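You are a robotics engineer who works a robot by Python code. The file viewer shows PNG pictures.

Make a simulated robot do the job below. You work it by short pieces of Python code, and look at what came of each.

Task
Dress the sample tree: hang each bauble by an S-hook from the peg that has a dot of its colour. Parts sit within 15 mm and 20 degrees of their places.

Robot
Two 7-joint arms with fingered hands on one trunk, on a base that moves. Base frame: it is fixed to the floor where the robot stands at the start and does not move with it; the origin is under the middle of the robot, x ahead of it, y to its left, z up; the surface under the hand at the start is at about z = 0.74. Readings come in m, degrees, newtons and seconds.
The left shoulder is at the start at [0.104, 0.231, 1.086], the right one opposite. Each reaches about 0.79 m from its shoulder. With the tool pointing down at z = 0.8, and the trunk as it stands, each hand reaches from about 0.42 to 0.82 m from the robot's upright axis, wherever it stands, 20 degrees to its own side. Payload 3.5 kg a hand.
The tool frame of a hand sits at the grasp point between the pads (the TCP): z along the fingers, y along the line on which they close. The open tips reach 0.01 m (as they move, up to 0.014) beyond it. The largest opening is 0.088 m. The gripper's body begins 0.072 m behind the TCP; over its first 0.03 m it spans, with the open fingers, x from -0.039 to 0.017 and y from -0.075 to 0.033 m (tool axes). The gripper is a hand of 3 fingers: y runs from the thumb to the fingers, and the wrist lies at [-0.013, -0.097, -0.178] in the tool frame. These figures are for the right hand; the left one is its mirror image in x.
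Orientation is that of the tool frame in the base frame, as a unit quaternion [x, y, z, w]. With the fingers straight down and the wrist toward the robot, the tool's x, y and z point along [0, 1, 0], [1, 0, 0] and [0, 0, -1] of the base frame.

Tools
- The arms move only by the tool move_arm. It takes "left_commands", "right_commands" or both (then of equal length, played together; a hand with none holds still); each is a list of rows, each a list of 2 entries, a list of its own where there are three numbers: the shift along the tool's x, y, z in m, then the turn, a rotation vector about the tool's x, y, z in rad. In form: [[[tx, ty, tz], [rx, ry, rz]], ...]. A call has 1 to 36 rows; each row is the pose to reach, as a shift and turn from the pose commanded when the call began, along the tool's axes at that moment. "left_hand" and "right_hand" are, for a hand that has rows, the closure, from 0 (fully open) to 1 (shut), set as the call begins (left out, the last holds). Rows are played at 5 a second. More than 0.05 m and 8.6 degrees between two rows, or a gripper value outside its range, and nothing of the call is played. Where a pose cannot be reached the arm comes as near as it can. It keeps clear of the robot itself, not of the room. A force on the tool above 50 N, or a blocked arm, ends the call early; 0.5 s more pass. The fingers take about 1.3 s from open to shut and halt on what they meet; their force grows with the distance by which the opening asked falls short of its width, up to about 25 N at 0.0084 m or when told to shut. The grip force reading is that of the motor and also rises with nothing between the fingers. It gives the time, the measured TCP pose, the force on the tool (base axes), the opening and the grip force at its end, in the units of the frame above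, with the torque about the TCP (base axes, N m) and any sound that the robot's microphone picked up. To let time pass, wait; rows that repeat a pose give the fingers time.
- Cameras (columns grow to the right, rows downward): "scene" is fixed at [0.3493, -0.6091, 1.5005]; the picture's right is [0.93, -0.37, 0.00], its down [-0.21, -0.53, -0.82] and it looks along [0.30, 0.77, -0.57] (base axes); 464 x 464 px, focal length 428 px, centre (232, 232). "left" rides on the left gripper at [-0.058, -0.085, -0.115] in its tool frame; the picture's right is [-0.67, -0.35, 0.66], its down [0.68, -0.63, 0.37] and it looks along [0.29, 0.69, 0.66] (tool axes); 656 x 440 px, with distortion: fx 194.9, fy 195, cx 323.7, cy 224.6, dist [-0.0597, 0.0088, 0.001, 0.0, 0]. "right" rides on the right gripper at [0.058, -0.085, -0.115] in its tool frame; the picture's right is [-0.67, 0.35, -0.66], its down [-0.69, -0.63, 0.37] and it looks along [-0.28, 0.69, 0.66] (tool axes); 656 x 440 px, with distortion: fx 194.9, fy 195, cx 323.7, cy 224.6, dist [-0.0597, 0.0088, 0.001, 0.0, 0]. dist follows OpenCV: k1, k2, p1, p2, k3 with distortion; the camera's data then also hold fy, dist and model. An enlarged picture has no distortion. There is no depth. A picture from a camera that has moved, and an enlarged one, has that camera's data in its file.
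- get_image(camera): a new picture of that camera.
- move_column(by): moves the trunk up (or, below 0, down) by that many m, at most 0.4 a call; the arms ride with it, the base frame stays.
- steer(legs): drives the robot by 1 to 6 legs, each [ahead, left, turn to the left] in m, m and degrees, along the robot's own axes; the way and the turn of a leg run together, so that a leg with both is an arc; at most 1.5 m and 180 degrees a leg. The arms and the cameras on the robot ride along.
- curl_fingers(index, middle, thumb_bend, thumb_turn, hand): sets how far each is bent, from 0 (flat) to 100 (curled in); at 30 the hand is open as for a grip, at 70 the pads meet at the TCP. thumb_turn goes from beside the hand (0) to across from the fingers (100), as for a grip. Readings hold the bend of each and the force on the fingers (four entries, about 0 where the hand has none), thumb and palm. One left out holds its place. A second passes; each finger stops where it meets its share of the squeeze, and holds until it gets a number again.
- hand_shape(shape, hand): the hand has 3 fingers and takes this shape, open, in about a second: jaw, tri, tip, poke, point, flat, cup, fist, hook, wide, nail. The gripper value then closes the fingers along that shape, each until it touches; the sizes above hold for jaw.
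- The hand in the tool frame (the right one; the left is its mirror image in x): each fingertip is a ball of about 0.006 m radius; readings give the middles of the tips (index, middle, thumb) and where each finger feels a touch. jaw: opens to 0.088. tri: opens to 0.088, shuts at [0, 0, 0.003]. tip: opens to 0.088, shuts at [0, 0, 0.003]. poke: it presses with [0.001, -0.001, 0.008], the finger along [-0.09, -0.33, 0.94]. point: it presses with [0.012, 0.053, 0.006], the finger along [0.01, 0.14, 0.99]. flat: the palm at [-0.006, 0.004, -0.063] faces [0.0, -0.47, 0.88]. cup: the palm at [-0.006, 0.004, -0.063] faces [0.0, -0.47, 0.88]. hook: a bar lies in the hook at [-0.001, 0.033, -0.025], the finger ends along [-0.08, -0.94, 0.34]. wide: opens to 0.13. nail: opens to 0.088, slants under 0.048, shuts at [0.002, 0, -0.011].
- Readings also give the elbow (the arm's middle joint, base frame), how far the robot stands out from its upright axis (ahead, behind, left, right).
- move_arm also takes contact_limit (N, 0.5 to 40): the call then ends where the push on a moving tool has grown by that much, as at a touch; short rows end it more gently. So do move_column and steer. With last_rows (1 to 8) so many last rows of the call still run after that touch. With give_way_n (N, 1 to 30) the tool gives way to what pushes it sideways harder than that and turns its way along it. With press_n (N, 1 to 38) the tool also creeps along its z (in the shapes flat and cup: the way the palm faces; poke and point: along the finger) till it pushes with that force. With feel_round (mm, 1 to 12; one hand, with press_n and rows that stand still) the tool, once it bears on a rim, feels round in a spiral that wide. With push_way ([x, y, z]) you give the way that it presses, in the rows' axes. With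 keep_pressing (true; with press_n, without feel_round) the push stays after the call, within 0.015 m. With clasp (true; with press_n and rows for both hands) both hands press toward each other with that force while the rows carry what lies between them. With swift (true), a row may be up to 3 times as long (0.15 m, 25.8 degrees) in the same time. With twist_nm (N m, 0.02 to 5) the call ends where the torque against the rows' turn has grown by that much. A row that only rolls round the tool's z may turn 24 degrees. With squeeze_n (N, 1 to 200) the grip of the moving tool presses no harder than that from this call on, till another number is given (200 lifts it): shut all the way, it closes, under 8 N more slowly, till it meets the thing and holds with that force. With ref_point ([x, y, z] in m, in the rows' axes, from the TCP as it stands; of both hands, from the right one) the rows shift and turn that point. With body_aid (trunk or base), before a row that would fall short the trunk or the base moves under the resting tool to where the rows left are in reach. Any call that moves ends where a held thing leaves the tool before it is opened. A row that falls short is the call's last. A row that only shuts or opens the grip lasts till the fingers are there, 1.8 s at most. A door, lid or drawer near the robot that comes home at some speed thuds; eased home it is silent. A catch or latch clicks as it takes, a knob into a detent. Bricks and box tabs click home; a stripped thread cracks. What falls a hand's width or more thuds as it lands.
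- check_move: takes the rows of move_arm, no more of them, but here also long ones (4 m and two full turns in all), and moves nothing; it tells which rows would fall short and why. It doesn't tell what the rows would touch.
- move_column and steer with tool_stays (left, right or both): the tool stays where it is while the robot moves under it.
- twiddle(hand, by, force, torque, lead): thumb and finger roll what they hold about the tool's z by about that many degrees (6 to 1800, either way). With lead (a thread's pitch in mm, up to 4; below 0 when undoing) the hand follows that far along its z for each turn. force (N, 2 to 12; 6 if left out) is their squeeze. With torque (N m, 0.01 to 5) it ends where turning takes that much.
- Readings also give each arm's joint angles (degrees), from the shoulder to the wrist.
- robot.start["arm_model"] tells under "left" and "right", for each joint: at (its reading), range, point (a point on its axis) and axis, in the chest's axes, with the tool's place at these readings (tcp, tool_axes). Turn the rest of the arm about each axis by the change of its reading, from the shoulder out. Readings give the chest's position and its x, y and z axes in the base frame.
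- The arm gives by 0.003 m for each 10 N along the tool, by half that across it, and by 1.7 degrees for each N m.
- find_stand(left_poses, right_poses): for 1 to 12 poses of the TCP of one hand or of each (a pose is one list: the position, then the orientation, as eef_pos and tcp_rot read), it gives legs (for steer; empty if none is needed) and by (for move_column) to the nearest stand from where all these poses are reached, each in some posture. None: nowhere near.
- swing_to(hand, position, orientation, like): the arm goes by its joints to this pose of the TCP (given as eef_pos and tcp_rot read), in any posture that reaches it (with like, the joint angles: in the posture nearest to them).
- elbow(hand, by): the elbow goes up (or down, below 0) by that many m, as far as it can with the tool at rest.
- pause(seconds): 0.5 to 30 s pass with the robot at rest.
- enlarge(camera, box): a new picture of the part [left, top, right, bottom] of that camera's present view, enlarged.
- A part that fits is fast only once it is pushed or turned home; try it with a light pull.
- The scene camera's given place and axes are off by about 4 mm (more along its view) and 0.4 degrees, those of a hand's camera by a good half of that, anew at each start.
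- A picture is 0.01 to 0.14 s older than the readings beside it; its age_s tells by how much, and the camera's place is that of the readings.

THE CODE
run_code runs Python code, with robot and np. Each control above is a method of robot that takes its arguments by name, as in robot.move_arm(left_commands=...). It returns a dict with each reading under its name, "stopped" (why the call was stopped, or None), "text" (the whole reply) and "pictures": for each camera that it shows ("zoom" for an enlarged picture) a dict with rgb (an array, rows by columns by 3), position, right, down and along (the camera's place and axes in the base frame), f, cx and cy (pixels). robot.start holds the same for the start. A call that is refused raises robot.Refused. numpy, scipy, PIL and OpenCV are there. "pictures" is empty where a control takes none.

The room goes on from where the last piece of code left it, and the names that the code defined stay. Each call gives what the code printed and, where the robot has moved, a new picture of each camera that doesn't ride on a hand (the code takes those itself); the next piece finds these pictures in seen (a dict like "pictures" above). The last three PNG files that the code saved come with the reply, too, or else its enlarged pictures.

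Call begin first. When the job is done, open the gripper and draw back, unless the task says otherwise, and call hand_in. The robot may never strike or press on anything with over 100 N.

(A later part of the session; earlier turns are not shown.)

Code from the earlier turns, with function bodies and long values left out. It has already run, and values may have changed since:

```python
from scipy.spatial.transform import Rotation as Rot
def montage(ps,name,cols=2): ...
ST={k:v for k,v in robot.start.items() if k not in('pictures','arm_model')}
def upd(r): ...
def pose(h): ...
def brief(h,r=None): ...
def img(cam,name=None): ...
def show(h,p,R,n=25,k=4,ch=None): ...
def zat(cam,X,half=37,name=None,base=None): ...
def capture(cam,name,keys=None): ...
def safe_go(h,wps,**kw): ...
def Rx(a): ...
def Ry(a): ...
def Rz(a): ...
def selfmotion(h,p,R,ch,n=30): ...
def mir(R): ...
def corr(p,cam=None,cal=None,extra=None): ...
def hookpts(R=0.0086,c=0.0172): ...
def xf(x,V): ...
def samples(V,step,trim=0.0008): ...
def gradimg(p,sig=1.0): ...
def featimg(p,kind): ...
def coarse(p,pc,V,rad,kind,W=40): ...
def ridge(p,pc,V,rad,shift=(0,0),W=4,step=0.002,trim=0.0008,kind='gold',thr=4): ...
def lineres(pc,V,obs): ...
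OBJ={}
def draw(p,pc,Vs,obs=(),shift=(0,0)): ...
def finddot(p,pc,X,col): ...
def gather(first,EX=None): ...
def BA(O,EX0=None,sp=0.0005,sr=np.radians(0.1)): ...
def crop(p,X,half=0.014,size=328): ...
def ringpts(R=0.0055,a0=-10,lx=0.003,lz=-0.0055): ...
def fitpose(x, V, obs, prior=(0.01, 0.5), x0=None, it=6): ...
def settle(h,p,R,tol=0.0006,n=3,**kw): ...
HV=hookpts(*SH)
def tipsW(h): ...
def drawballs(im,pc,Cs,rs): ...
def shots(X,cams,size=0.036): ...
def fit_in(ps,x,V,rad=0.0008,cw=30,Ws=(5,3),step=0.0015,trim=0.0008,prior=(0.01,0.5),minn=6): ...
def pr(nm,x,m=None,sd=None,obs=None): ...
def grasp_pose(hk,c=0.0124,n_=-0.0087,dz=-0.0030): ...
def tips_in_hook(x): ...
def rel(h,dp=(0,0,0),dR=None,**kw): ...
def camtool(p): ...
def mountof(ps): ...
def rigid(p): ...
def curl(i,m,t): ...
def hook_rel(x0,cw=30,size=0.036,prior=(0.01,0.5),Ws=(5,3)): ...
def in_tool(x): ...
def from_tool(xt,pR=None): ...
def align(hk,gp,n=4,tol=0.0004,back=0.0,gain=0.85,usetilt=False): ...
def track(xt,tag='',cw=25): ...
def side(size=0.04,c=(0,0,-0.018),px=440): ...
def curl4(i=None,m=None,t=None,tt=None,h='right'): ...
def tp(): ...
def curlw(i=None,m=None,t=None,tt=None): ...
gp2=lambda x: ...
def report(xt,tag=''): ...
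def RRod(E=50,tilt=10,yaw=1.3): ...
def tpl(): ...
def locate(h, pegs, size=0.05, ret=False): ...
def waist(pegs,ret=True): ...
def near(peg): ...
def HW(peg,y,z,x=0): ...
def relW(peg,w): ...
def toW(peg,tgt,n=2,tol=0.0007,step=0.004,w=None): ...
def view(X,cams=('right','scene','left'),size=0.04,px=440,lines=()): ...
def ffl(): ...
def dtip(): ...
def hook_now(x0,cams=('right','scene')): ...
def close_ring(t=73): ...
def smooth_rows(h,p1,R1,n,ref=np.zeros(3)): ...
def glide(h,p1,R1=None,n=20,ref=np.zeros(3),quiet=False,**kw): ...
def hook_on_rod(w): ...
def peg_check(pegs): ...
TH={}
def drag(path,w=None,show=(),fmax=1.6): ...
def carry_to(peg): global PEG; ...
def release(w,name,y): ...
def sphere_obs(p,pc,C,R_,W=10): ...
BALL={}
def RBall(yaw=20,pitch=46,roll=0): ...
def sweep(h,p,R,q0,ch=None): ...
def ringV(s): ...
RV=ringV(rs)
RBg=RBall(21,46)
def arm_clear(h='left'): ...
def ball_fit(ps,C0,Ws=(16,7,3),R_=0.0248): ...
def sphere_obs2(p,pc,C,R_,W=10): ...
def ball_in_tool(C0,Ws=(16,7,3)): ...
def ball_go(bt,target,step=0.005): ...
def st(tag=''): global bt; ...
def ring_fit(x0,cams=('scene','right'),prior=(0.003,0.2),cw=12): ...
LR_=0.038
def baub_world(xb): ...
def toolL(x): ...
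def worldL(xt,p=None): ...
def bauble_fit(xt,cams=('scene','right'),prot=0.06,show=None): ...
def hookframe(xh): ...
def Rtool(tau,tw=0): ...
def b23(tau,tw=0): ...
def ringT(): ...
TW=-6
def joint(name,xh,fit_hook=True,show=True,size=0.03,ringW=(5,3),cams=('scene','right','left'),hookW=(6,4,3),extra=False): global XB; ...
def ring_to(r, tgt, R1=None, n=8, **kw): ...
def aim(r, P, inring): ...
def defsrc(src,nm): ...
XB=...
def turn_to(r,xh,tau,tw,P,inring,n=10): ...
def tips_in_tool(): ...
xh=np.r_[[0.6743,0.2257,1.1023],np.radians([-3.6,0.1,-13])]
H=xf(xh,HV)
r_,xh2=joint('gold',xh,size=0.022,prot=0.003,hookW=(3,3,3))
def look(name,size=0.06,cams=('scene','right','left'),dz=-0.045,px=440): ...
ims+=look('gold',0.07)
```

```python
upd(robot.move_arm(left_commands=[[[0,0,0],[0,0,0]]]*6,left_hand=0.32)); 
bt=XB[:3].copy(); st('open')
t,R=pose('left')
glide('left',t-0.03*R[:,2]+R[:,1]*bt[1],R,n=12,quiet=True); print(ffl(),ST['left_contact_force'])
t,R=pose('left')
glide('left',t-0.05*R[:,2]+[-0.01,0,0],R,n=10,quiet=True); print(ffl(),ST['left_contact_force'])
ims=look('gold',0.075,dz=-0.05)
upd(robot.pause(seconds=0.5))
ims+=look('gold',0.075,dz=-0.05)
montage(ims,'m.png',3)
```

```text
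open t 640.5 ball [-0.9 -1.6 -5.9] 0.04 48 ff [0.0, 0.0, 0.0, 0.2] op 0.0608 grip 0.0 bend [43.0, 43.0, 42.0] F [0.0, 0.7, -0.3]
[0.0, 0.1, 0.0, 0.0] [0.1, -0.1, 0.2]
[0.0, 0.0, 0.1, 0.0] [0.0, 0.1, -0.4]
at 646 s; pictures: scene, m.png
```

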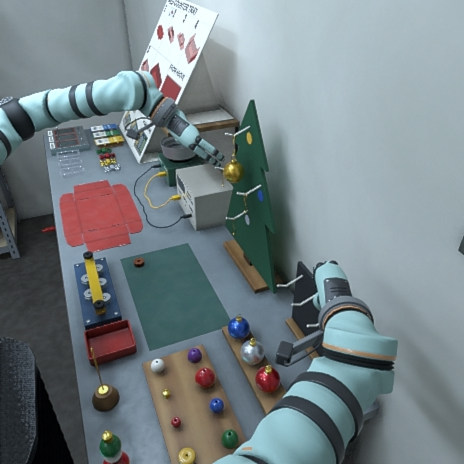

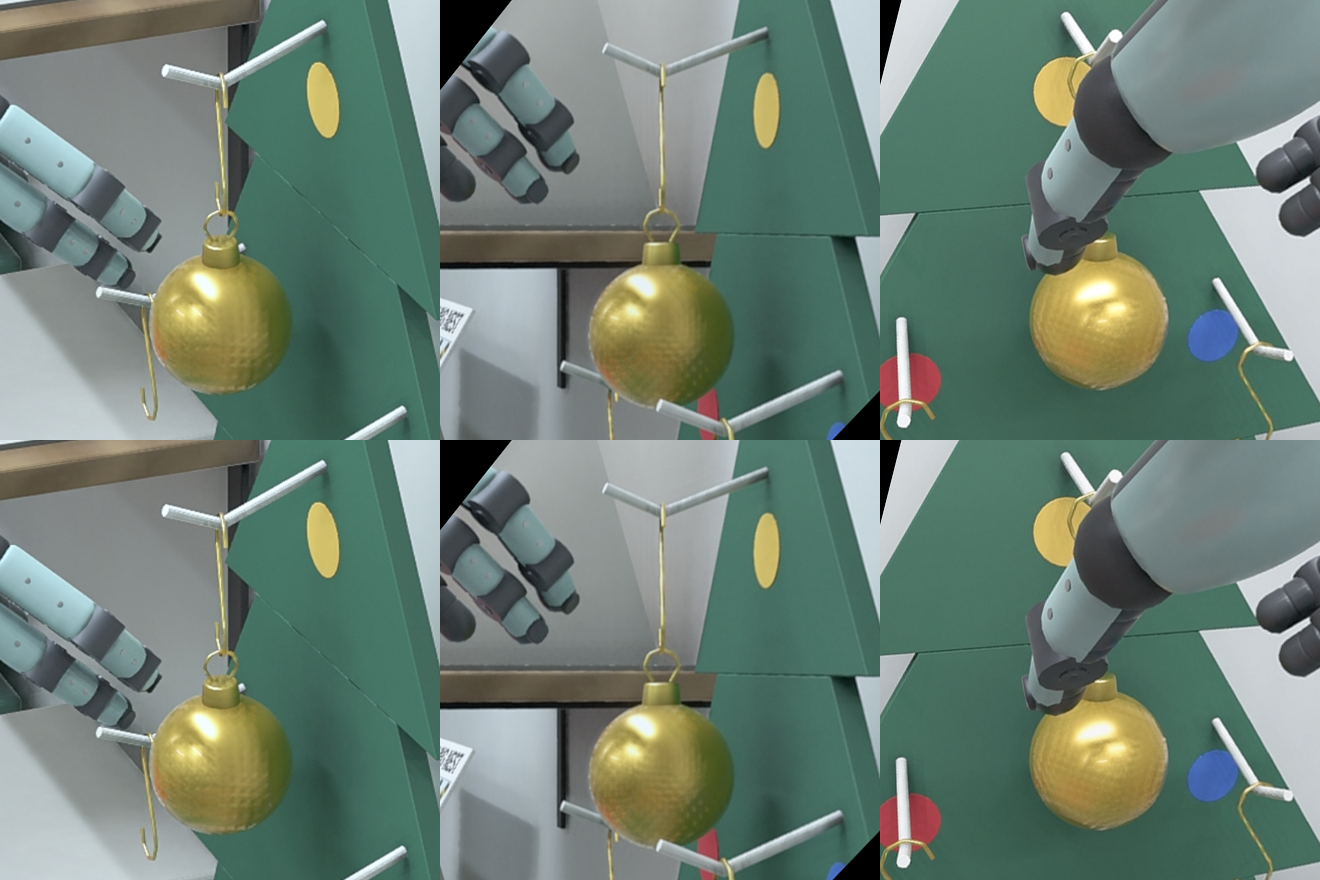

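```python
BT=np.array([0.001,0,-0.002])
def approach(k):
    global bt
    C=BALL[k][:3].copy(); zt=RBg[:,2]
    glide('left',C-0.06*zt+[0,0.04,0.08],RBg,n=26,ref=BT); print(arm_clear())
    return C
t,R=pose('left')
glide('left',t+[-0.05,-0.04,-0.02],R,n=8,quiet=True)
upd(robot.move_arm(left_commands=[[[0,0,0],[0,0,0]]]*2,left_hand=0.34))
C=approach('b_red')
print(ST['left_opening'])
montage([img('left'),img('right')],'h.png',1)
```

```text
left pos [ 0.5626 -0.1226  0.8952] z [ 0.65   0.247 -0.719] y [ 0.357 -0.934  0.003] F [0.5, -0.4, 0.7] open 0.0588 grip 0.1 q [73.9, 29.4, -65.1, 103.4, 44.0, -80.5, 30.5] stopped None t 654.6
   elbow [0.3609, 0.2101, 1.0148]
{'stick': np.float64(0.172), 'toy': np.float64(0.228)}
0.0588
at 655 s; pictures: scene, h.png
```

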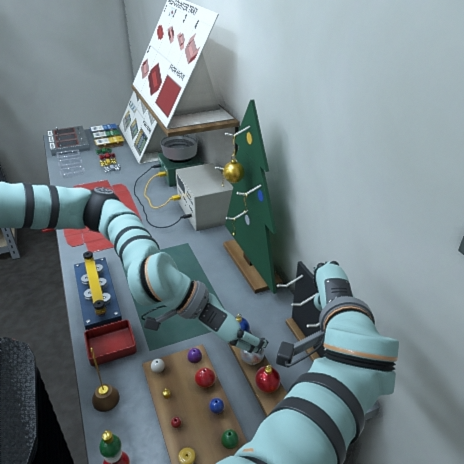

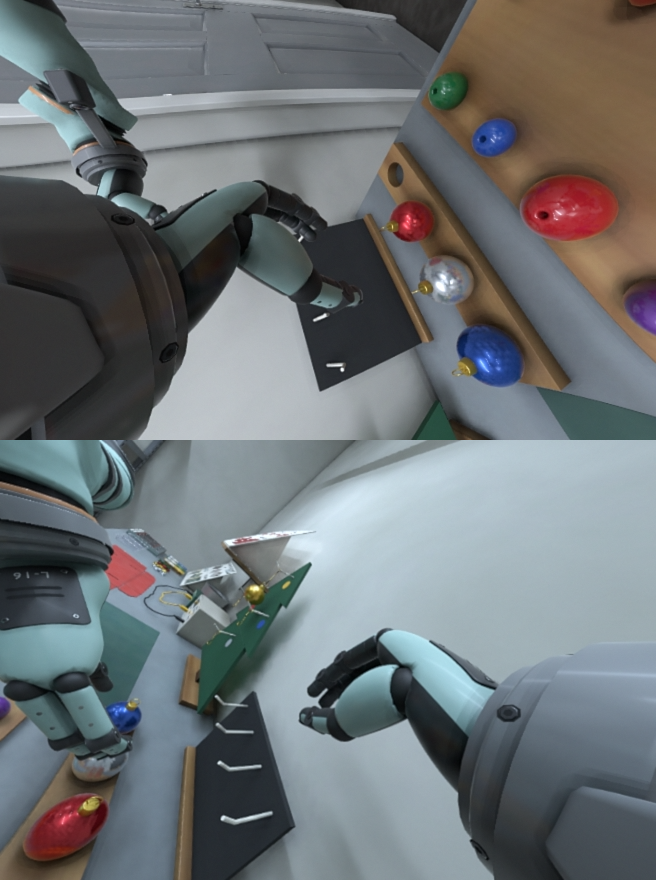

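```python
upd(robot.elbow(hand='left',by=0.05)); print(ST['left_elbow'],arm_clear())
def tray_ring(k):
    x0=np.r_[BALL[k][:3]+[0,0,LR_],0,0,np.radians(2)]
    (x,m,sd,obs),S=ring_fit(x0,cams=('left','right','scene'),prior=(0.003,0.3),cw=25); pr('ring '+k,x,m,sd,obs)
    ims=[]
    for c in S:
        q=crop(S[c],x[:3],0.02,330); ims.append(draw(q,q,[xf(x,RV)]))
    return x,ims
xr_red,ims=tray_ring('b_red')
xr_sil,ims2=tray_ring('b_silver')
xr_blue,ims3=tray_ring('b_blue')
montage(ims+ims2+ims3,'m.png',3)
glide('left',C-0.05*RBg[:,2],RBg,n=12,ref=BT); print(arm_clear())
bt,m,n,p,x=ball_in_tool(C); print(bt*1e3,m,n)
```

```text
[0.3765, 0.2088, 1.0704] {'stick': np.float64(0.177), 'toy': np.float64(0.227)}
ring b_red [ 600.5 -145.6  811.4] [ 4.4  6.4 -2. ] res 0.58 sd [0.11 0.08 0.2 ] [1.5 3.6 1.1] n [20, 10, 21]
ring b_silver [598.3 -73.9 812.3] [1.3 0.2 1.5] res 0.38 sd [2.99 0.11 2.99] [ 1.  17.2  0.7] n [24]
ring b_blue [596.7  -2.6 812.5] [-5.2  7.3  4.2] res 0.59 sd [0.14 0.1  0.26] [1.5 3.6 0.9] n [21, 11, 22]
left pos [ 0.5684 -0.1584  0.8078] z [ 0.65   0.247 -0.719] y [ 0.357 -0.934  0.003] F [0.5, 0.7, 0.2] open 0.0588 grip 0.0 q [78.7, 22.1, -82.6, 88.9, 32.5, -67.1, 42.0] stopped None t 658.3
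   elbow [0.3682, 0.1645, 1.0149]
{'stick': np.float64(0.128), 'toy': np.float64(0.174)}
[ 1.9949 -0.2587 49.0923] 0.09232701767914082 59
at 658 s; pictures: scene, m.png
```

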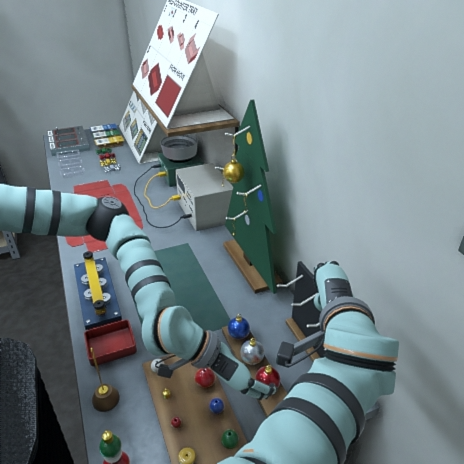

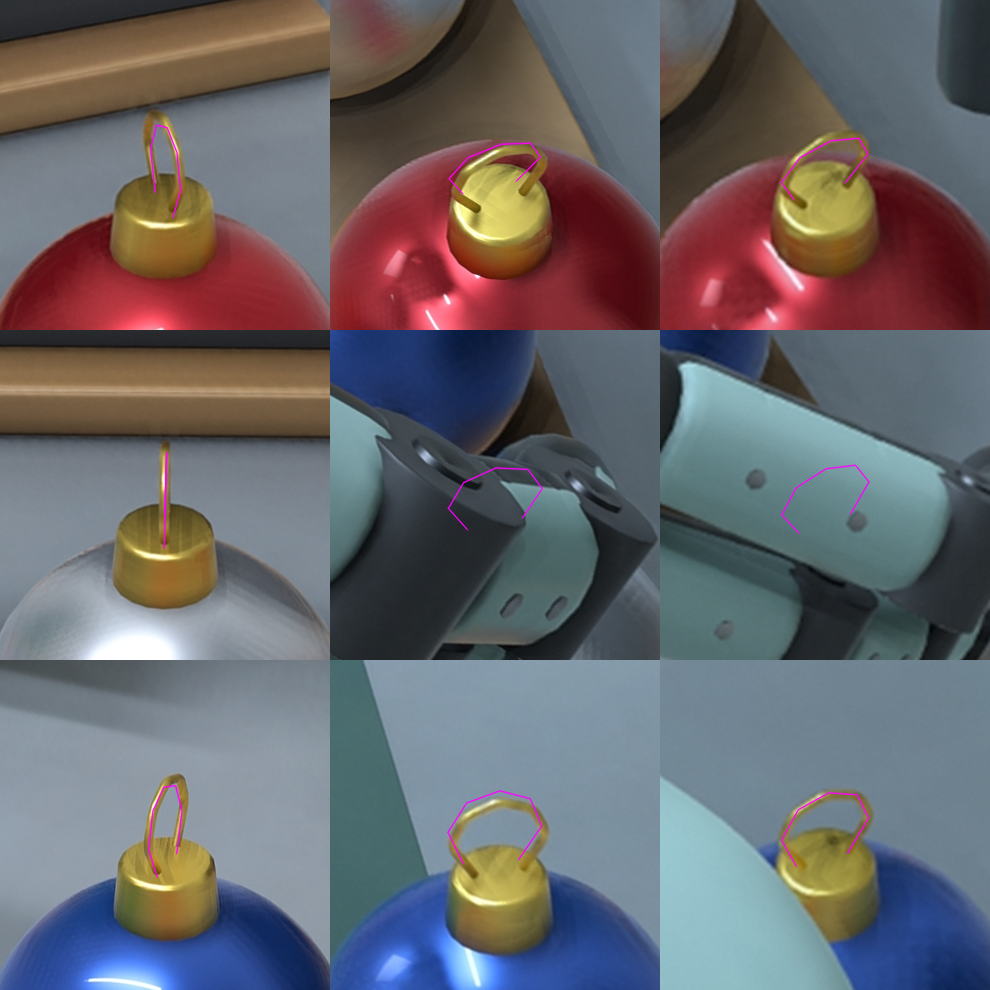

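```python
def grasp():
    global bt
    bt=ball_go(bt,BT+[0,0,0.025]); bt=ball_go(bt,BT+[0,0,0.006]); bt=ball_go(bt,BT,step=0.003)
    print(arm_clear())
grasp()
ims,S=view(C,size=0.06); montage(ims,'m.png',3)
```

```text
ball in tool [ 1.7  0.8 24.1] 0.09 43 ff [0.0, 0.0, 0.1, 0.1] F [0.0, 1.0, -0.4]
ball in tool [0.4 0.1 3.3] 0.08 39 ff [0.0, 0.1, 0.0, 0.1] F [0.1, -0.4, -0.4]
ball in tool [ 0.8 -0.3 -2.8] 0.06 37 ff [0.1, 0.0, 0.0, 0.1] F [0.7, 0.6, 0.6]
{'stick': np.float64(0.142), 'toy': np.float64(0.203)}
at 662 s; pictures: scene, m.png
```

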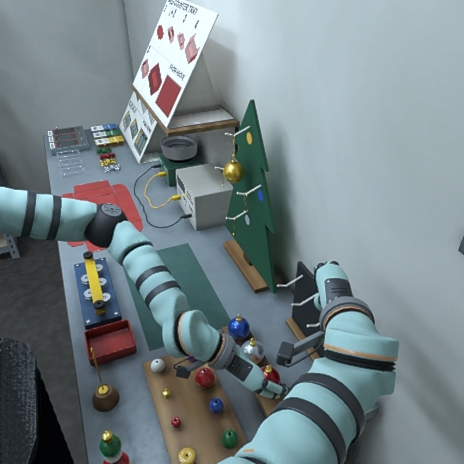

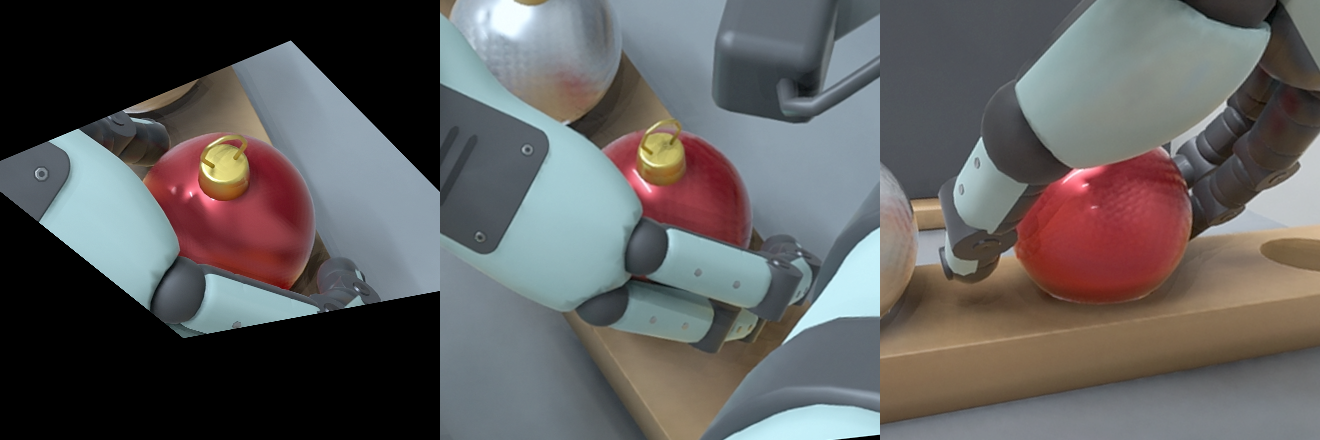

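```python
def close_lift():
    global XB
    upd(robot.move_arm(left_commands=[[[0,0,0],[0,0,0]]]*5,left_hand=0.43,squeeze_n=3)); st('0.43')
    upd(robot.move_arm(left_commands=[[[0,0,0],[0,0,0]]]*7,left_hand=0.52,squeeze_n=3)); st('0.52')
    rel('left',[0,0,0.008],step=0.003,hold=1,quiet=True); st('lift')
    t,R=pose('left'); XB=toolL(np.r_[t+R@bt,0,0,np.radians(2)]); sh=[]
    XB=bauble_fit(XB,cams=('scene',),show=sh); return sh
sh=close_lift()
ims,S=view(worldL(XB)[:3],cams=('scene','left'),size=0.06); montage(ims+sh,'m.png',3)
```

```text
0.43 t 663.9 ball [ 0.8 -0.6 -2.8] 0.06 32 ff [0.1, 0.0, 0.1, 0.1] op 0.0509 grip 0.1 bend [47.0, 47.0, 47.0] F [0.6, -0.2, 0.2]
0.52 t 665.9 ball [ 0.8 -0.8 -2.9] 0.05 35 ff [1.8, 0.6, 2.2, 0.0] op 0.0458 grip 3.4 bend [49.0, 49.0, 51.0] F [-0.1, -0.9, -0.6]
lift t 667.0 ball [ 1.  -0.3 -2.3] 0.08 47 ff [1.7, 0.6, 2.4, 0.0] op 0.0458 grip 2.6 bend [49.0, 49.0, 51.0] F [0.8, -0.3, -0.2]
ball in tool [ 1.  -0.4 -2.4] ring in tool [ 27.1  -0.1 -30. ] turn [ 0.4 -0.4 -1.9] off [-0.3 -0.8  0.2] {'scene': 28} ff [1.7, 0.6, 2.4, 0.0]
at 667 s; pictures: scene, m.png
```

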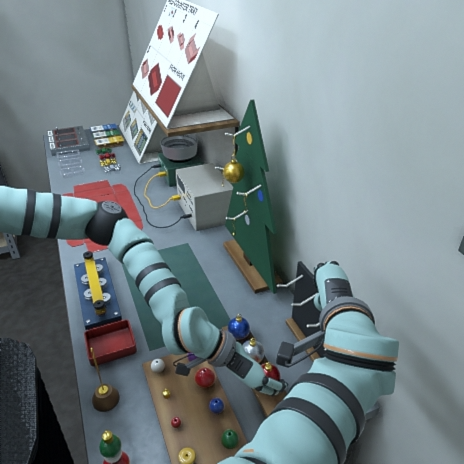

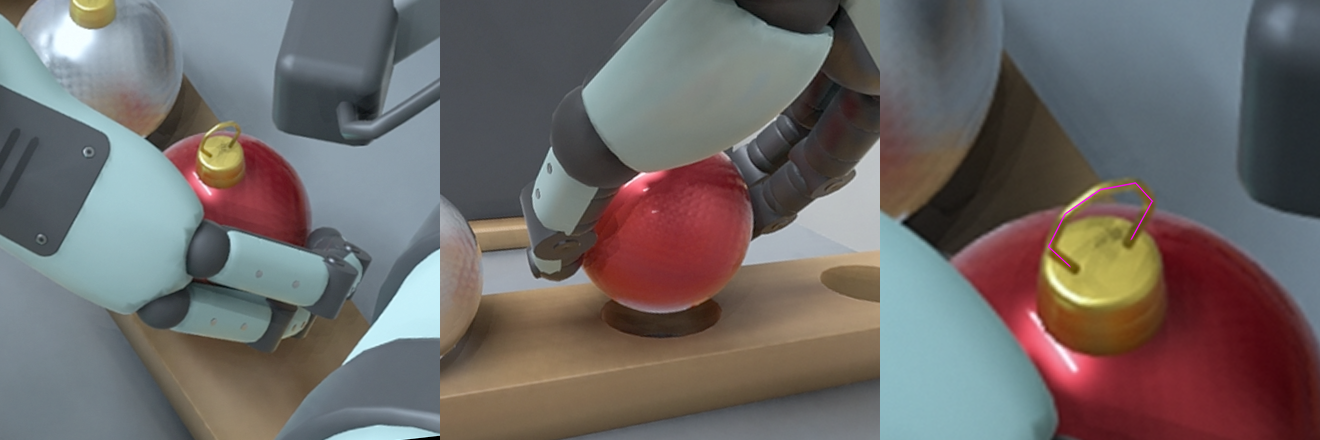

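```python
rel('left',[-0.005,0,0.10],step=0.015,hold=0,quiet=True); st('up')
CAPS=[((8,-15,-85),(3,35,-52),24),((11,-20,-90),(13,-97,-178),38),((-9,42,-50),(-9,54,-18),10),((12,42,-50),(12,54,-18),10),((-9,54,-18),(-5,36,3),9),((12,54,-18),(10,36,3),9),
      ((0,-35,-75),(0,-46,-38),17),((0,-46,-38),(0,-46,-10),11),((0,-46,-10),(0,-36,2),8),((-58,-85,-115),(-62,-100,-128),30),((0,0,-4),(0,0,-4),25)]
def hand_pts(t,R):
    P=[];r=[];idx=[]
    for i,(a,b,rr) in enumerate(CAPS):
        for s in np.linspace(0,1,10): P.append(t+R@((np.array(a)*(1-s)+np.array(b)*s)*1e-3)); r.append(rr*1e-3); idx.append(i)
    return np.array(P),np.array(r),np.array(idx)
HUNG=['gold']
def dense(V,n=6): return np.concatenate([np.linspace(V[i],V[i+1],n) for i in range(len(V)-1)])
def clearance(t,R,own):
    P,r,idx=hand_pts(t,R); out={}
    for k in TH:
        ob=[('peg',dense(OBJ['tp_'+k]),0.002)]
        if k!=own: ob.append(('hook',dense(xf(TH[k],HV),2),0.001))
        if k in HUNG: ob.append(('ball',(OBJ['tp_'+k][1]-[0,0,0.0895])[None],0.025))
        for nm,Q,q in ob:
            d=np.linalg.norm(P[:,None]-Q[None],axis=2)-r[:,None]-q; i=np.unravel_index(d.argmin(),d.shape)[0]
            if d.min()<0.025: out[k+'_'+nm]=(int(d.min()*1e3),int(idx[i]))
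    out['face']=int((0.712-(P[:,0]+r).max())*1e3); out['ymax']=round((P[:,1]+r).max(),3); out['zmin']=round((P[:,2]-r).min(),3)
    return out
def plan(name,tw,tau0=45,pitch=0):
    H=xf(TH[name],HV); rt=ringT()
    for tag,tau,P,inr,dx in (('stage',tau0,H[0],[0,-5,1],-0.04),('pre',tau0,H[0],[0,-5,1],0),('in',tau0,H[1],[0,0,-1],0),('half',tau0/2,0.5*(H[1]+H[2]),[0,0,0],0),('up',0,H[2],[0,0,3],0)):
        R1=Rtool(tau,tw); Rb=Rot.from_matrix(R1)*Rot.from_rotvec(XB[3:]); t=P-Rb.apply(np.array(inr)*1e-3)-R1@rt+[dx,0,0]
        print(name,tag,t.round(3),clearance(t,R1,name))
    for d in (0.03,0.06): print(name,'out',d,clearance(t-d*R1[:,2],R1,name))
plan('red',-3); HUNG=['gold','red']; plan('silver',3); HUNG=['gold','red','silver']; plan('blue',0); HUNG=['gold']
```

```text
up t 668.8 ball [ 1.  -0.4 -2.5] 0.06 39 ff [1.7, 0.6, 2.2, 0.1] op 0.0458 grip 2.5 bend [49.0, 49.0, 51.0] F [0.7, 0.0, -0.3]
red stage [0.635 0.335 0.946] {'face': 48, 'ymax': np.float64(0.371), 'zmin': np.float64(0.9)}
red pre [0.675 0.335 0.946] {'red_peg': (6, 1), 'face': 8, 'ymax': np.float64(0.371), 'zmin': np.float64(0.9)}
red in [0.674 0.327 0.938] {'silver_peg': (21, 0), 'red_peg': (13, 1), 'face': 8, 'ymax': np.float64(0.363), 'zmin': np.float64(0.892)}
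red half [0.673 0.312 0.927] {'silver_peg': (18, 2), 'silver_hook': (14, 2), 'red_peg': (8, 1), 'face': 9, 'ymax': np.float64(0.374), 'zmin': np.float64(0.9)}
red up [0.672 0.294 0.92 ] {'silver_peg': (9, 2), 'silver_hook': (10, 2), 'red_peg': (8, 1), 'face': 10, 'ymax': np.float64(0.389), 'zmin': np.float64(0.898)}
red out 0.03 {'silver_peg': (22, 4), 'red_peg': (20, 1), 'gold_ball': (21, 0), 'face': 30, 'ymax': np.float64(0.382), 'zmin': np.float64(0.919)}
red out 0.06 {'gold_ball': (21, 3), 'face': 50, 'ymax': np.float64(0.376), 'zmin': np.float64(0.941)}
silver stage [0.633 0.267 0.839] {'face': 47, 'ymax': np.float64(0.301), 'zmin': np.float64(0.793)}
silver pre [0.673 0.267 0.839] {'silver_peg': (6, 1), 'red_ball': (19, 7), 'face': 7, 'ymax': np.float64(0.301), 'zmin': np.float64(0.793)}
silver in [0.673 0.26  0.831] {'silver_peg': (12, 1), 'face': 6, 'ymax': np.float64(0.293), 'zmin': np.float64(0.785)}
silver half [0.675 0.244 0.82 ] {'silver_peg': (7, 1), 'face': 5, 'ymax': np.float64(0.289), 'zmin': np.float64(0.793)}
silver up [0.676 0.226 0.813] {'silver_peg': (6, 1), 'face': 4, 'ymax': np.float64(0.306), 'zmin': np.float64(0.791)}
silver out 0.03 {'silver_peg': (18, 1), 'face': 23, 'ymax': np.float64(0.298), 'zmin': np.float64(0.812)}
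silver out 0.06 {'face': 42, 'ymax': np.float64(0.289), 'zmin': np.float64(0.834)}
blue stage [0.636 0.199 0.946] {'silver_peg': (24, 10), 'face': 45, 'ymax': np.float64(0.233), 'zmin': np.float64(0.901)}
blue pre [0.676 0.199 0.946] {'silver_peg': (23, 10), 'silver_hook': (23, 10), 'blue_peg': (6, 1), 'gold_ball': (22, 6), 'face': 5, 'ymax': np.float64(0.233), 'zmin': np.float64(0.901)}
blue in [0.676 0.191 0.938] {'silver_peg': (22, 10), 'silver_hook': (21, 10), 'blue_peg': (12, 1), 'face': 4, 'ymax': np.float64(0.226), 'zmin': np.float64(0.892)}
blue half [0.677 0.176 0.927] {'silver_peg': (24, 8), 'blue_peg': (7, 1), 'face': 4, 'ymax': np.float64(0.229), 'zmin': np.float64(0.9)}
blue up [0.677 0.157 0.92 ] {'silver_peg': (19, 7), 'silver_hook': (24, 8), 'blue_peg': (6, 1), 'face': 4, 'ymax': np.float64(0.245), 'zmin': np.float64(0.898)}
blue out 0.03 {'blue_peg': (18, 1), 'face': 24, 'ymax': np.float64(0.238), 'zmin': np.float64(0.919)}
blue out 0.06 {'face': 43, 'ymax': np.float64(0.23), 'zmin': np.float64(0.941)}
at 669 s; pictures: scene, 2123_zoom.png
```

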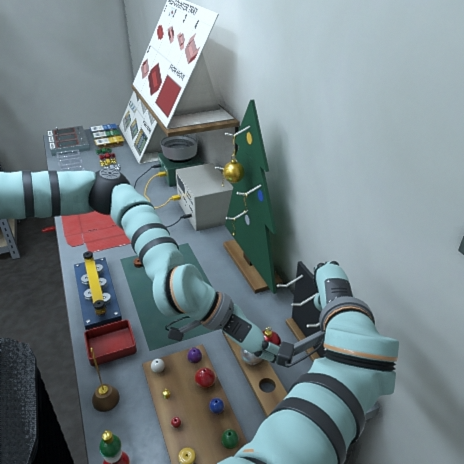

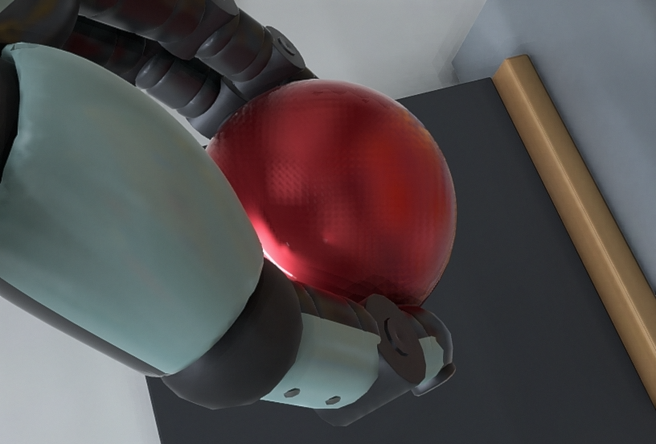

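```python
def stage(name,tw,dx=-0.075,n=28):
    global XB,xh,TW
    TW=tw; xh=TH[name].copy(); H=xf(xh,HV); R1=Rtool(45,tw); Rb=Rot.from_matrix(R1)*Rot.from_rotvec(XB[3:])
    tg=H[0]-Rb.apply([0,-0.005,0.001])
    glide('left',tg+[dx,0,0],R1,n=n,ref=ringT()); print(arm_clear())
    XB=bauble_fit(XB,cams=('scene',))
stage('red',-4)
rel('left',[0.045,0,0],step=0.012,hold=1,quiet=True)
r_,xh=joint('red',xh,size=0.035); print(tips_in_tool())
```

```text
left pos [0.5994 0.336  0.9481] z [ 0.689  0.644 -0.332] y [ 0.316 -0.68  -0.662] F [0.5, 0.2, -0.9] open 0.0451 grip 3.3 q [89.0, 88.9, -92.9, 108.2, 57.6, -48.7, -27.3] stopped None t 675.3
   elbow [0.217, 0.4191, 1.1833]
{'stick': np.float64(0.374), 'toy': np.float64(0.489)}
ball in tool [ 1.3 -0.5 -3.6] ring in tool [ 26.5  -1.1 -32. ] turn [-0.8 -3.1 -0.1] off [-0.6 -0.2 -3. ] {'scene': 22} ff [1.6, 0.6, 2.2, 0.1]
t 676.6 ball in tool [ 1.3  0.1 -2.9] ring [ 27.3   0.7 -30.6] offL [-1.8  0.6 -1.9] offR [ 1.1 -0.5  0.8] n ring {'scene': 11, 'right': 21} hook {'scene': 31, 'right': 37, 'left': 25} ff [1.9, 0.7, 2.4, 0.1]
  hook [671.9 294.4 989.1] [-2.   1.1 -3. ] 
  ring [641.  305.5 973.6] [46.  -4.   1.5] 
  hook pts in ring frame: [[30.8, -5.0, -0.6], [30.1, -11.2, -2.7], [29.6, -17.0, 0.1], [29.6, -19.2, 6.2]]
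{'tp_gold': [168.0, -46.0, -124.0], 'tp_red': [68.0, -18.0, -44.0], 'tp_blue': [117.0, 76.0, -130.0], 'tp_silver': [21.0, 100.0, -51.0]}
at 677 s; pictures: scene, m.png
```

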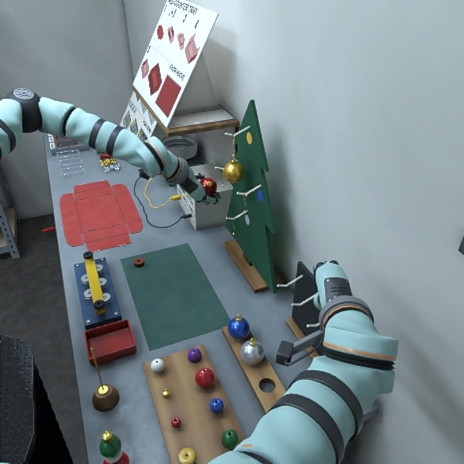

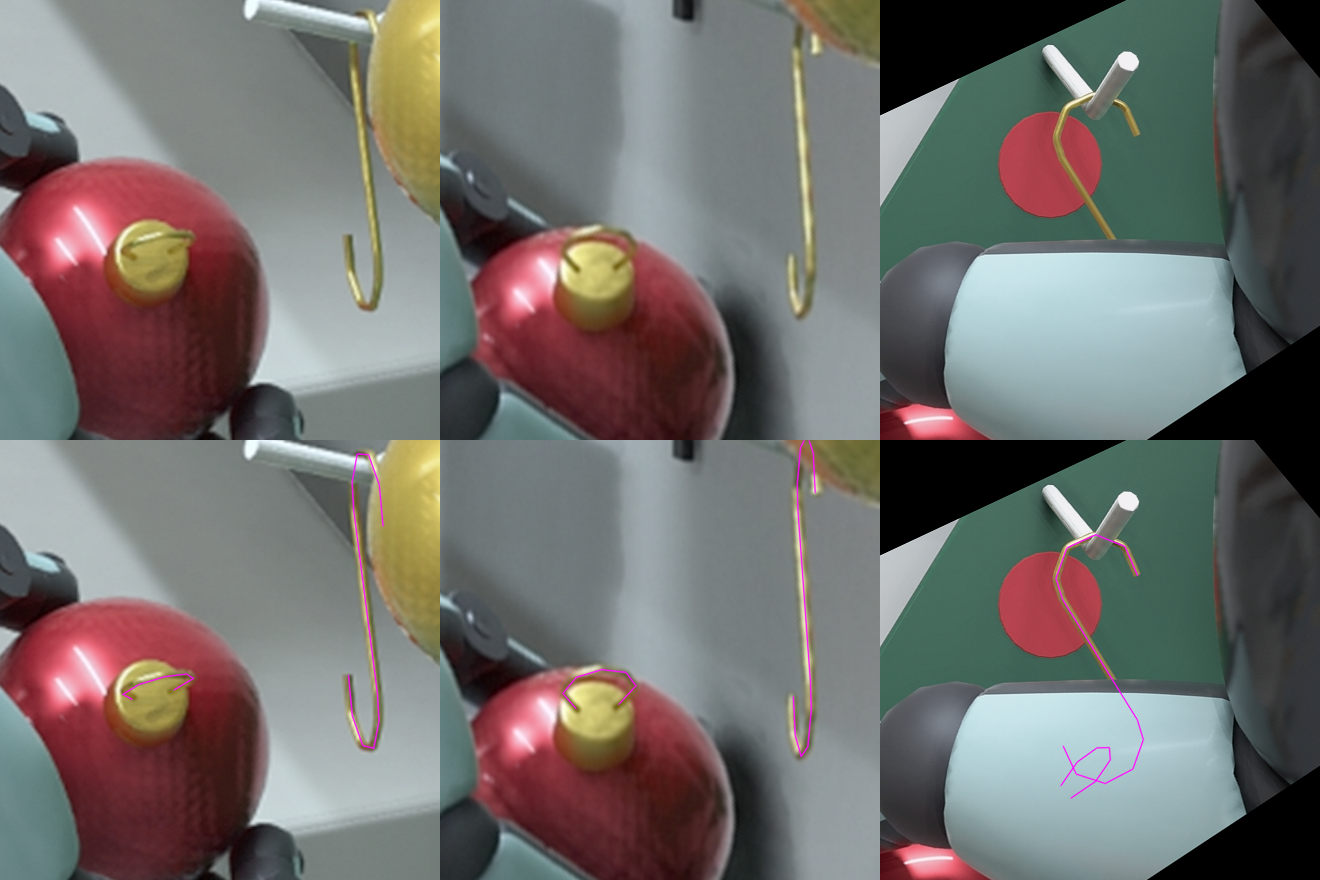

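```python
XROT=Rot.from_matrix(RBg.T@Rz(2)).as_rotvec()
XB=np.r_[XB[:3],XROT]
r_,xh=joint('red',xh,size=0.025,prot=0.015,ringW=(4,2.5))
```

```text
t 676.6 ball in tool [ 1.3  0.2 -2.8] ring [ 27.2   0.3 -30.6] offL [-1.9  0.7 -1.9] offR [ 1.2 -0.3  0.8] n ring {'scene': 19, 'right': 19} hook {'scene': 29, 'right': 36, 'left': 25} ff [1.9, 0.7, 2.4, 0.1]
  hook [671.9 294.5 989.3] [-2.   1.2 -2.8] 
  ring [640.7 305.8 973.8] [45.6 -2.1 -3.9] 
  hook pts in ring frame: [[31.4, -2.3, -0.7], [31.3, -8.4, -2.9], [31.4, -14.3, -0.2], [31.6, -16.5, 6.0]]
at 677 s; pictures: m.png
```

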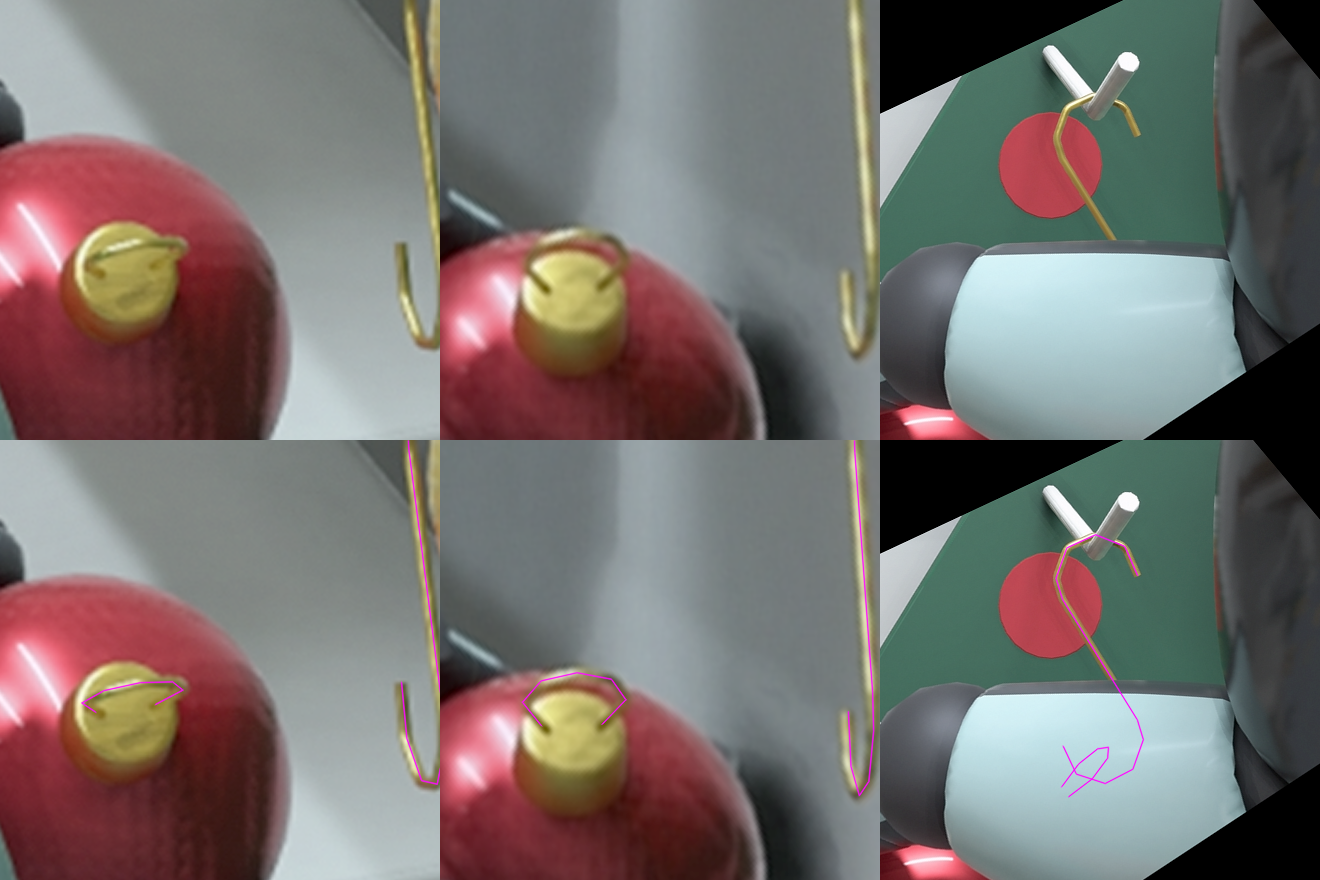

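```python
def pre(name):
    global r_,xh,XH0
    XH0=xh.copy(); H=xf(xh,HV); tg=aim(r_,H[0],[0,-5,0.8])
    ring_to(r_,tg+[-0.012,0,0],n=6)
    r_,_=joint(name,xh,show=False,prot=0.003,hookW=(4,3,3))
    ring_to(r_,tg,n=6)
    r_,xh=joint(name,xh,size=0.022,prot=0.003,hookW=(4,3,3)); print(ST['left_contact_force'],tips_in_tool())
pre('red')
```

```text
t 678.1 ball in tool [ 1.5  0.2 -2.7] ring [ 27.8   0.4 -30. ] offL [-1.8  0.1 -0.9] offR [ 1.4 -0.2  1. ] n ring {'scene': 13, 'right': 24} hook {'scene': 31, 'right': 35, 'left': 22} ff [1.8, 0.6, 2.4, 0.1]
  hook [672.  294.5 989.2] [-1.5  1.6 -3.3] 
  ring [660.1 307.  975.2] [45.5 -1.  -4.1] 
  hook pts in ring frame: [[12.3, -4.7, 0.4], [12.2, -10.8, -1.9], [12.3, -16.7, 0.8], [12.4, -19.0, 6.9]]
t 679.5 ball in tool [ 1.7  0.1 -2.3] ring [ 27.9   0.3 -29.8] offL [-2.   0.1 -1.4] offR [1.5 0.  1.1] n ring {'scene': 16, 'right': 25} hook {'scene': 30, 'right': 35, 'left': 21} ff [2.0, 0.7, 2.4, 0.0]
  hook [671.9 294.4 989.1] [-2.   1.4 -3.5] 
  ring [671.6 306.9 975.1] [45.5 -1.3 -4.2] 
  hook pts in ring frame: [[0.8, -5.6, 0.9], [0.8, -11.7, -1.3], [0.8, -17.6, 1.4], [0.9, -19.8, 7.6]]
[-0.2, 0.1, -0.4] {'tp_gold': [149.0, -54.0, -146.0], 'tp_red': [48.0, -26.0, -65.0], 'tp_blue': [98.0, 68.0, -151.0], 'tp_silver': [1.0, 92.0, -73.0]}
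at 679 s; pictures: scene, m.png
```

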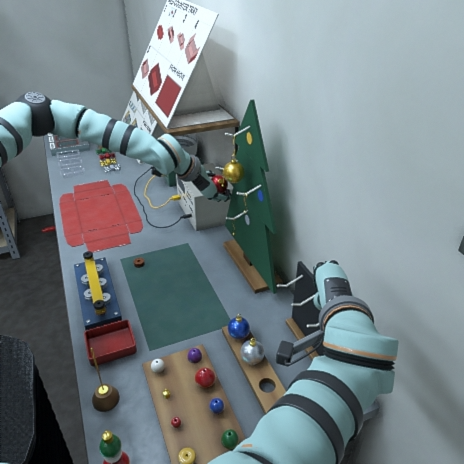

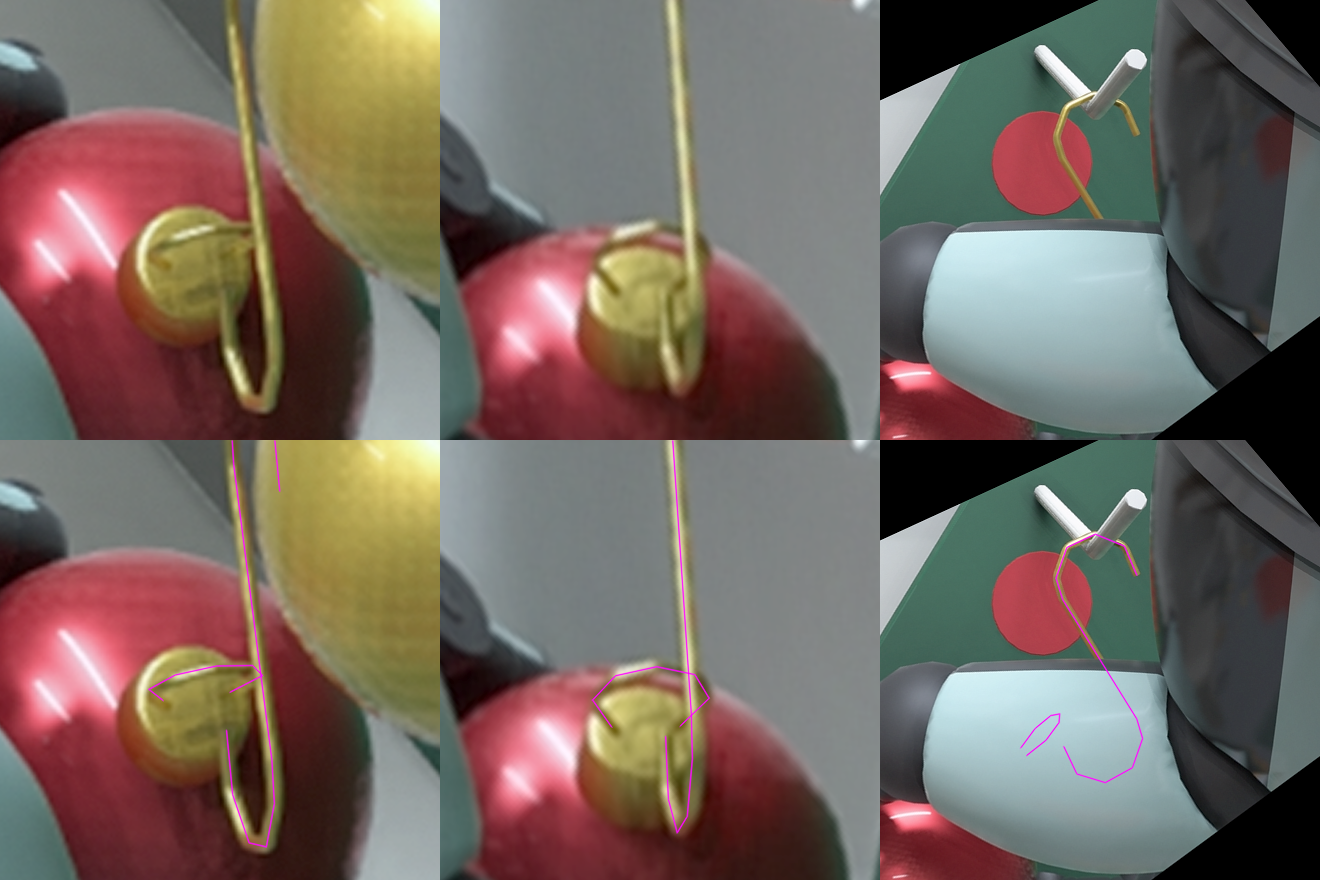

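```python
def thread(name):
    global r_,xh
    H=xf(xh,HV); tg=aim(r_,H[1],[0,0,-1.0]); print((tg-r_[:3])*1e3)
    ring_to(r_,tg,n=9)
    r_,xh=joint(name,xh,size=0.022,prot=0.003,hookW=(4,3,3)); print(ST['left_contact_force']); st()
thread('red')
```

```text
[ 0.0922 -7.9988 -8.5913]
t 681.4 ball in tool [ 1.3 -0.3 -3.5] ring [ 27.1  -0.1 -31.4] offL [-0.6  0.6 -1.6] offR [1.3 0.2 1.4] n ring {'scene': 14, 'right': 20} hook {'scene': 31, 'right': 37, 'left': 28} ff [1.9, 0.6, 2.3, 0.0]
  hook [672.  294.5 989.4] [-2.3  1.6 -3. ] 
  ring [672.8 298.3 966.2] [46.  -2.4 -3.8] 
  hook pts in ring frame: [[-1.1, 7.0, 1.2], [-1.3, 0.9, -1.0], [-1.3, -5.0, 1.9], [-1.0, -7.1, 8.0]]
[-0.3, 0.4, -0.3]
 t 681.4 ball [2.4 1.9 0.1] 0.06 42 ff [1.9, 0.6, 2.3, 0.0] op 0.0451 grip 2.9 bend [49.0, 49.0, 50.0] F [-0.3, 0.4, -0.3]
at 681 s; pictures: scene, m.png
```

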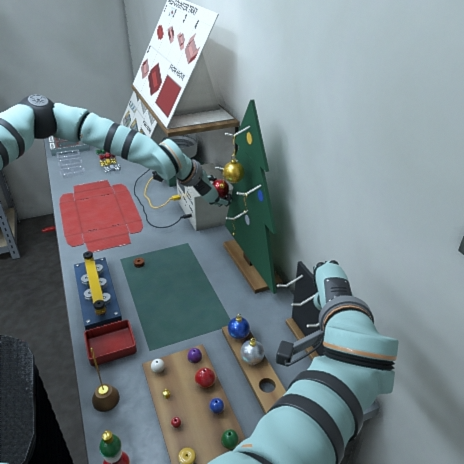

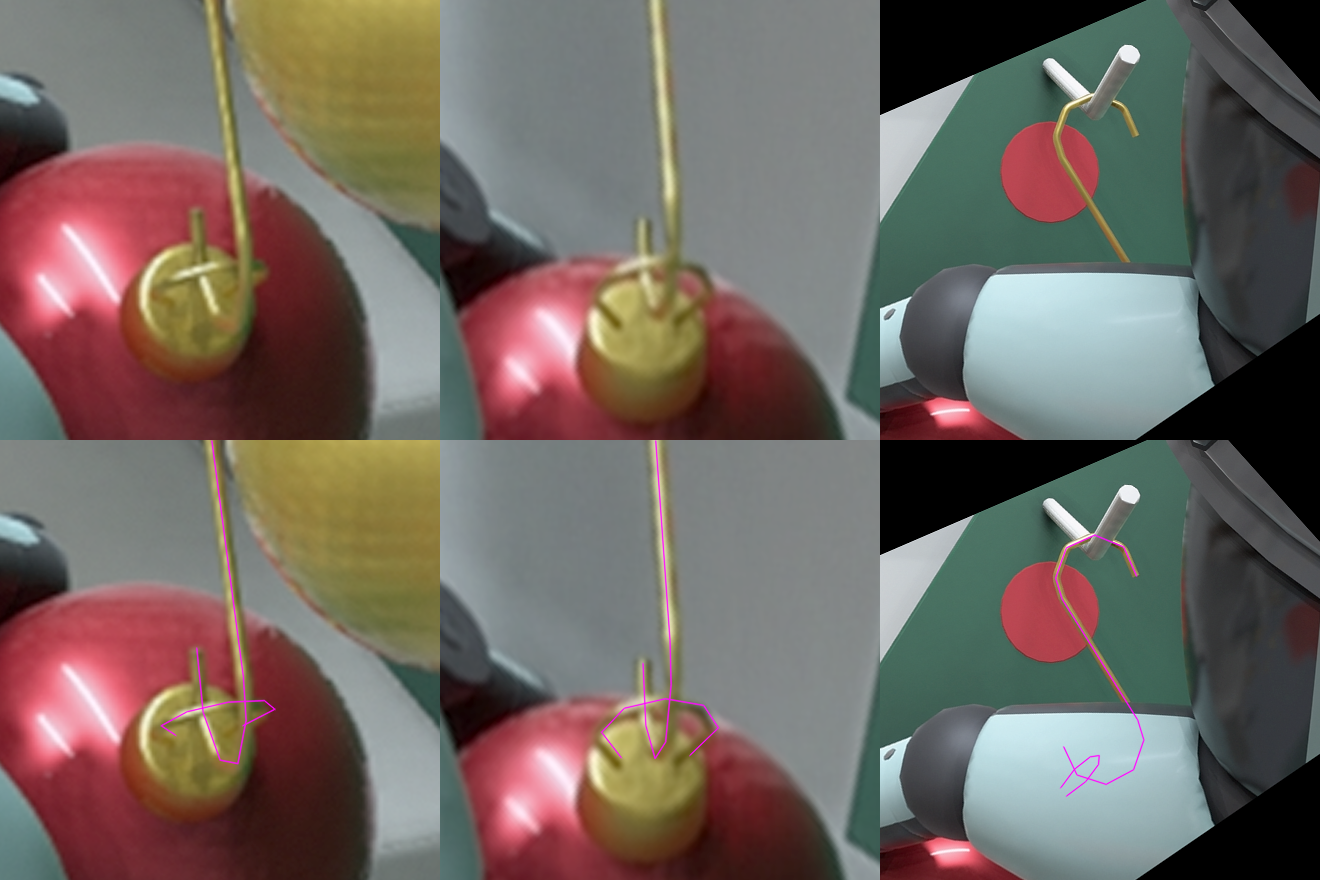

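```python
xh=0.5*(xh+XH0); H=xf(xh,HV)
turn_to(r_,xh,22,TW,0.5*(H[1]+H[2]),[0,0,-0.3])
r_,xh2=joint('red',xh,size=0.022,prot=0.003,hookW=(4,3,3)); print(ST['left_contact_force'],tips_in_tool())
```

```text
t 683.9 ball in tool [ 1.2 -0.3 -3.4] ring [ 27.3   0.  -31.1] offL [-1.1 -0.8 -0.8] offR [1.4 0.1 1. ] n ring {'scene': 27, 'right': 8} hook {'scene': 28, 'right': 36, 'left': 21} ff [1.7, 0.5, 2.3, 0.0]
  hook [671.9 294.  989. ] [-1.5  0.9 -3.5] 
  ring [671.4 296.  965.9] [22.6 -1.4 -4.4] 
  hook pts in ring frame: [[0.3, 7.9, 3.0], [0.2, 3.2, -1.5], [0.3, -3.3, -1.3], [0.4, -7.8, 3.5]]
[0.3, 0.3, -0.2] {'tp_gold': [143.0, 0.0, -169.0], 'tp_red': [54.0, -22.0, -75.0], 'tp_blue': [66.0, 101.0, -134.0], 'tp_silver': [-20.0, 77.0, -43.0]}
at 684 s; pictures: scene, m.png
```

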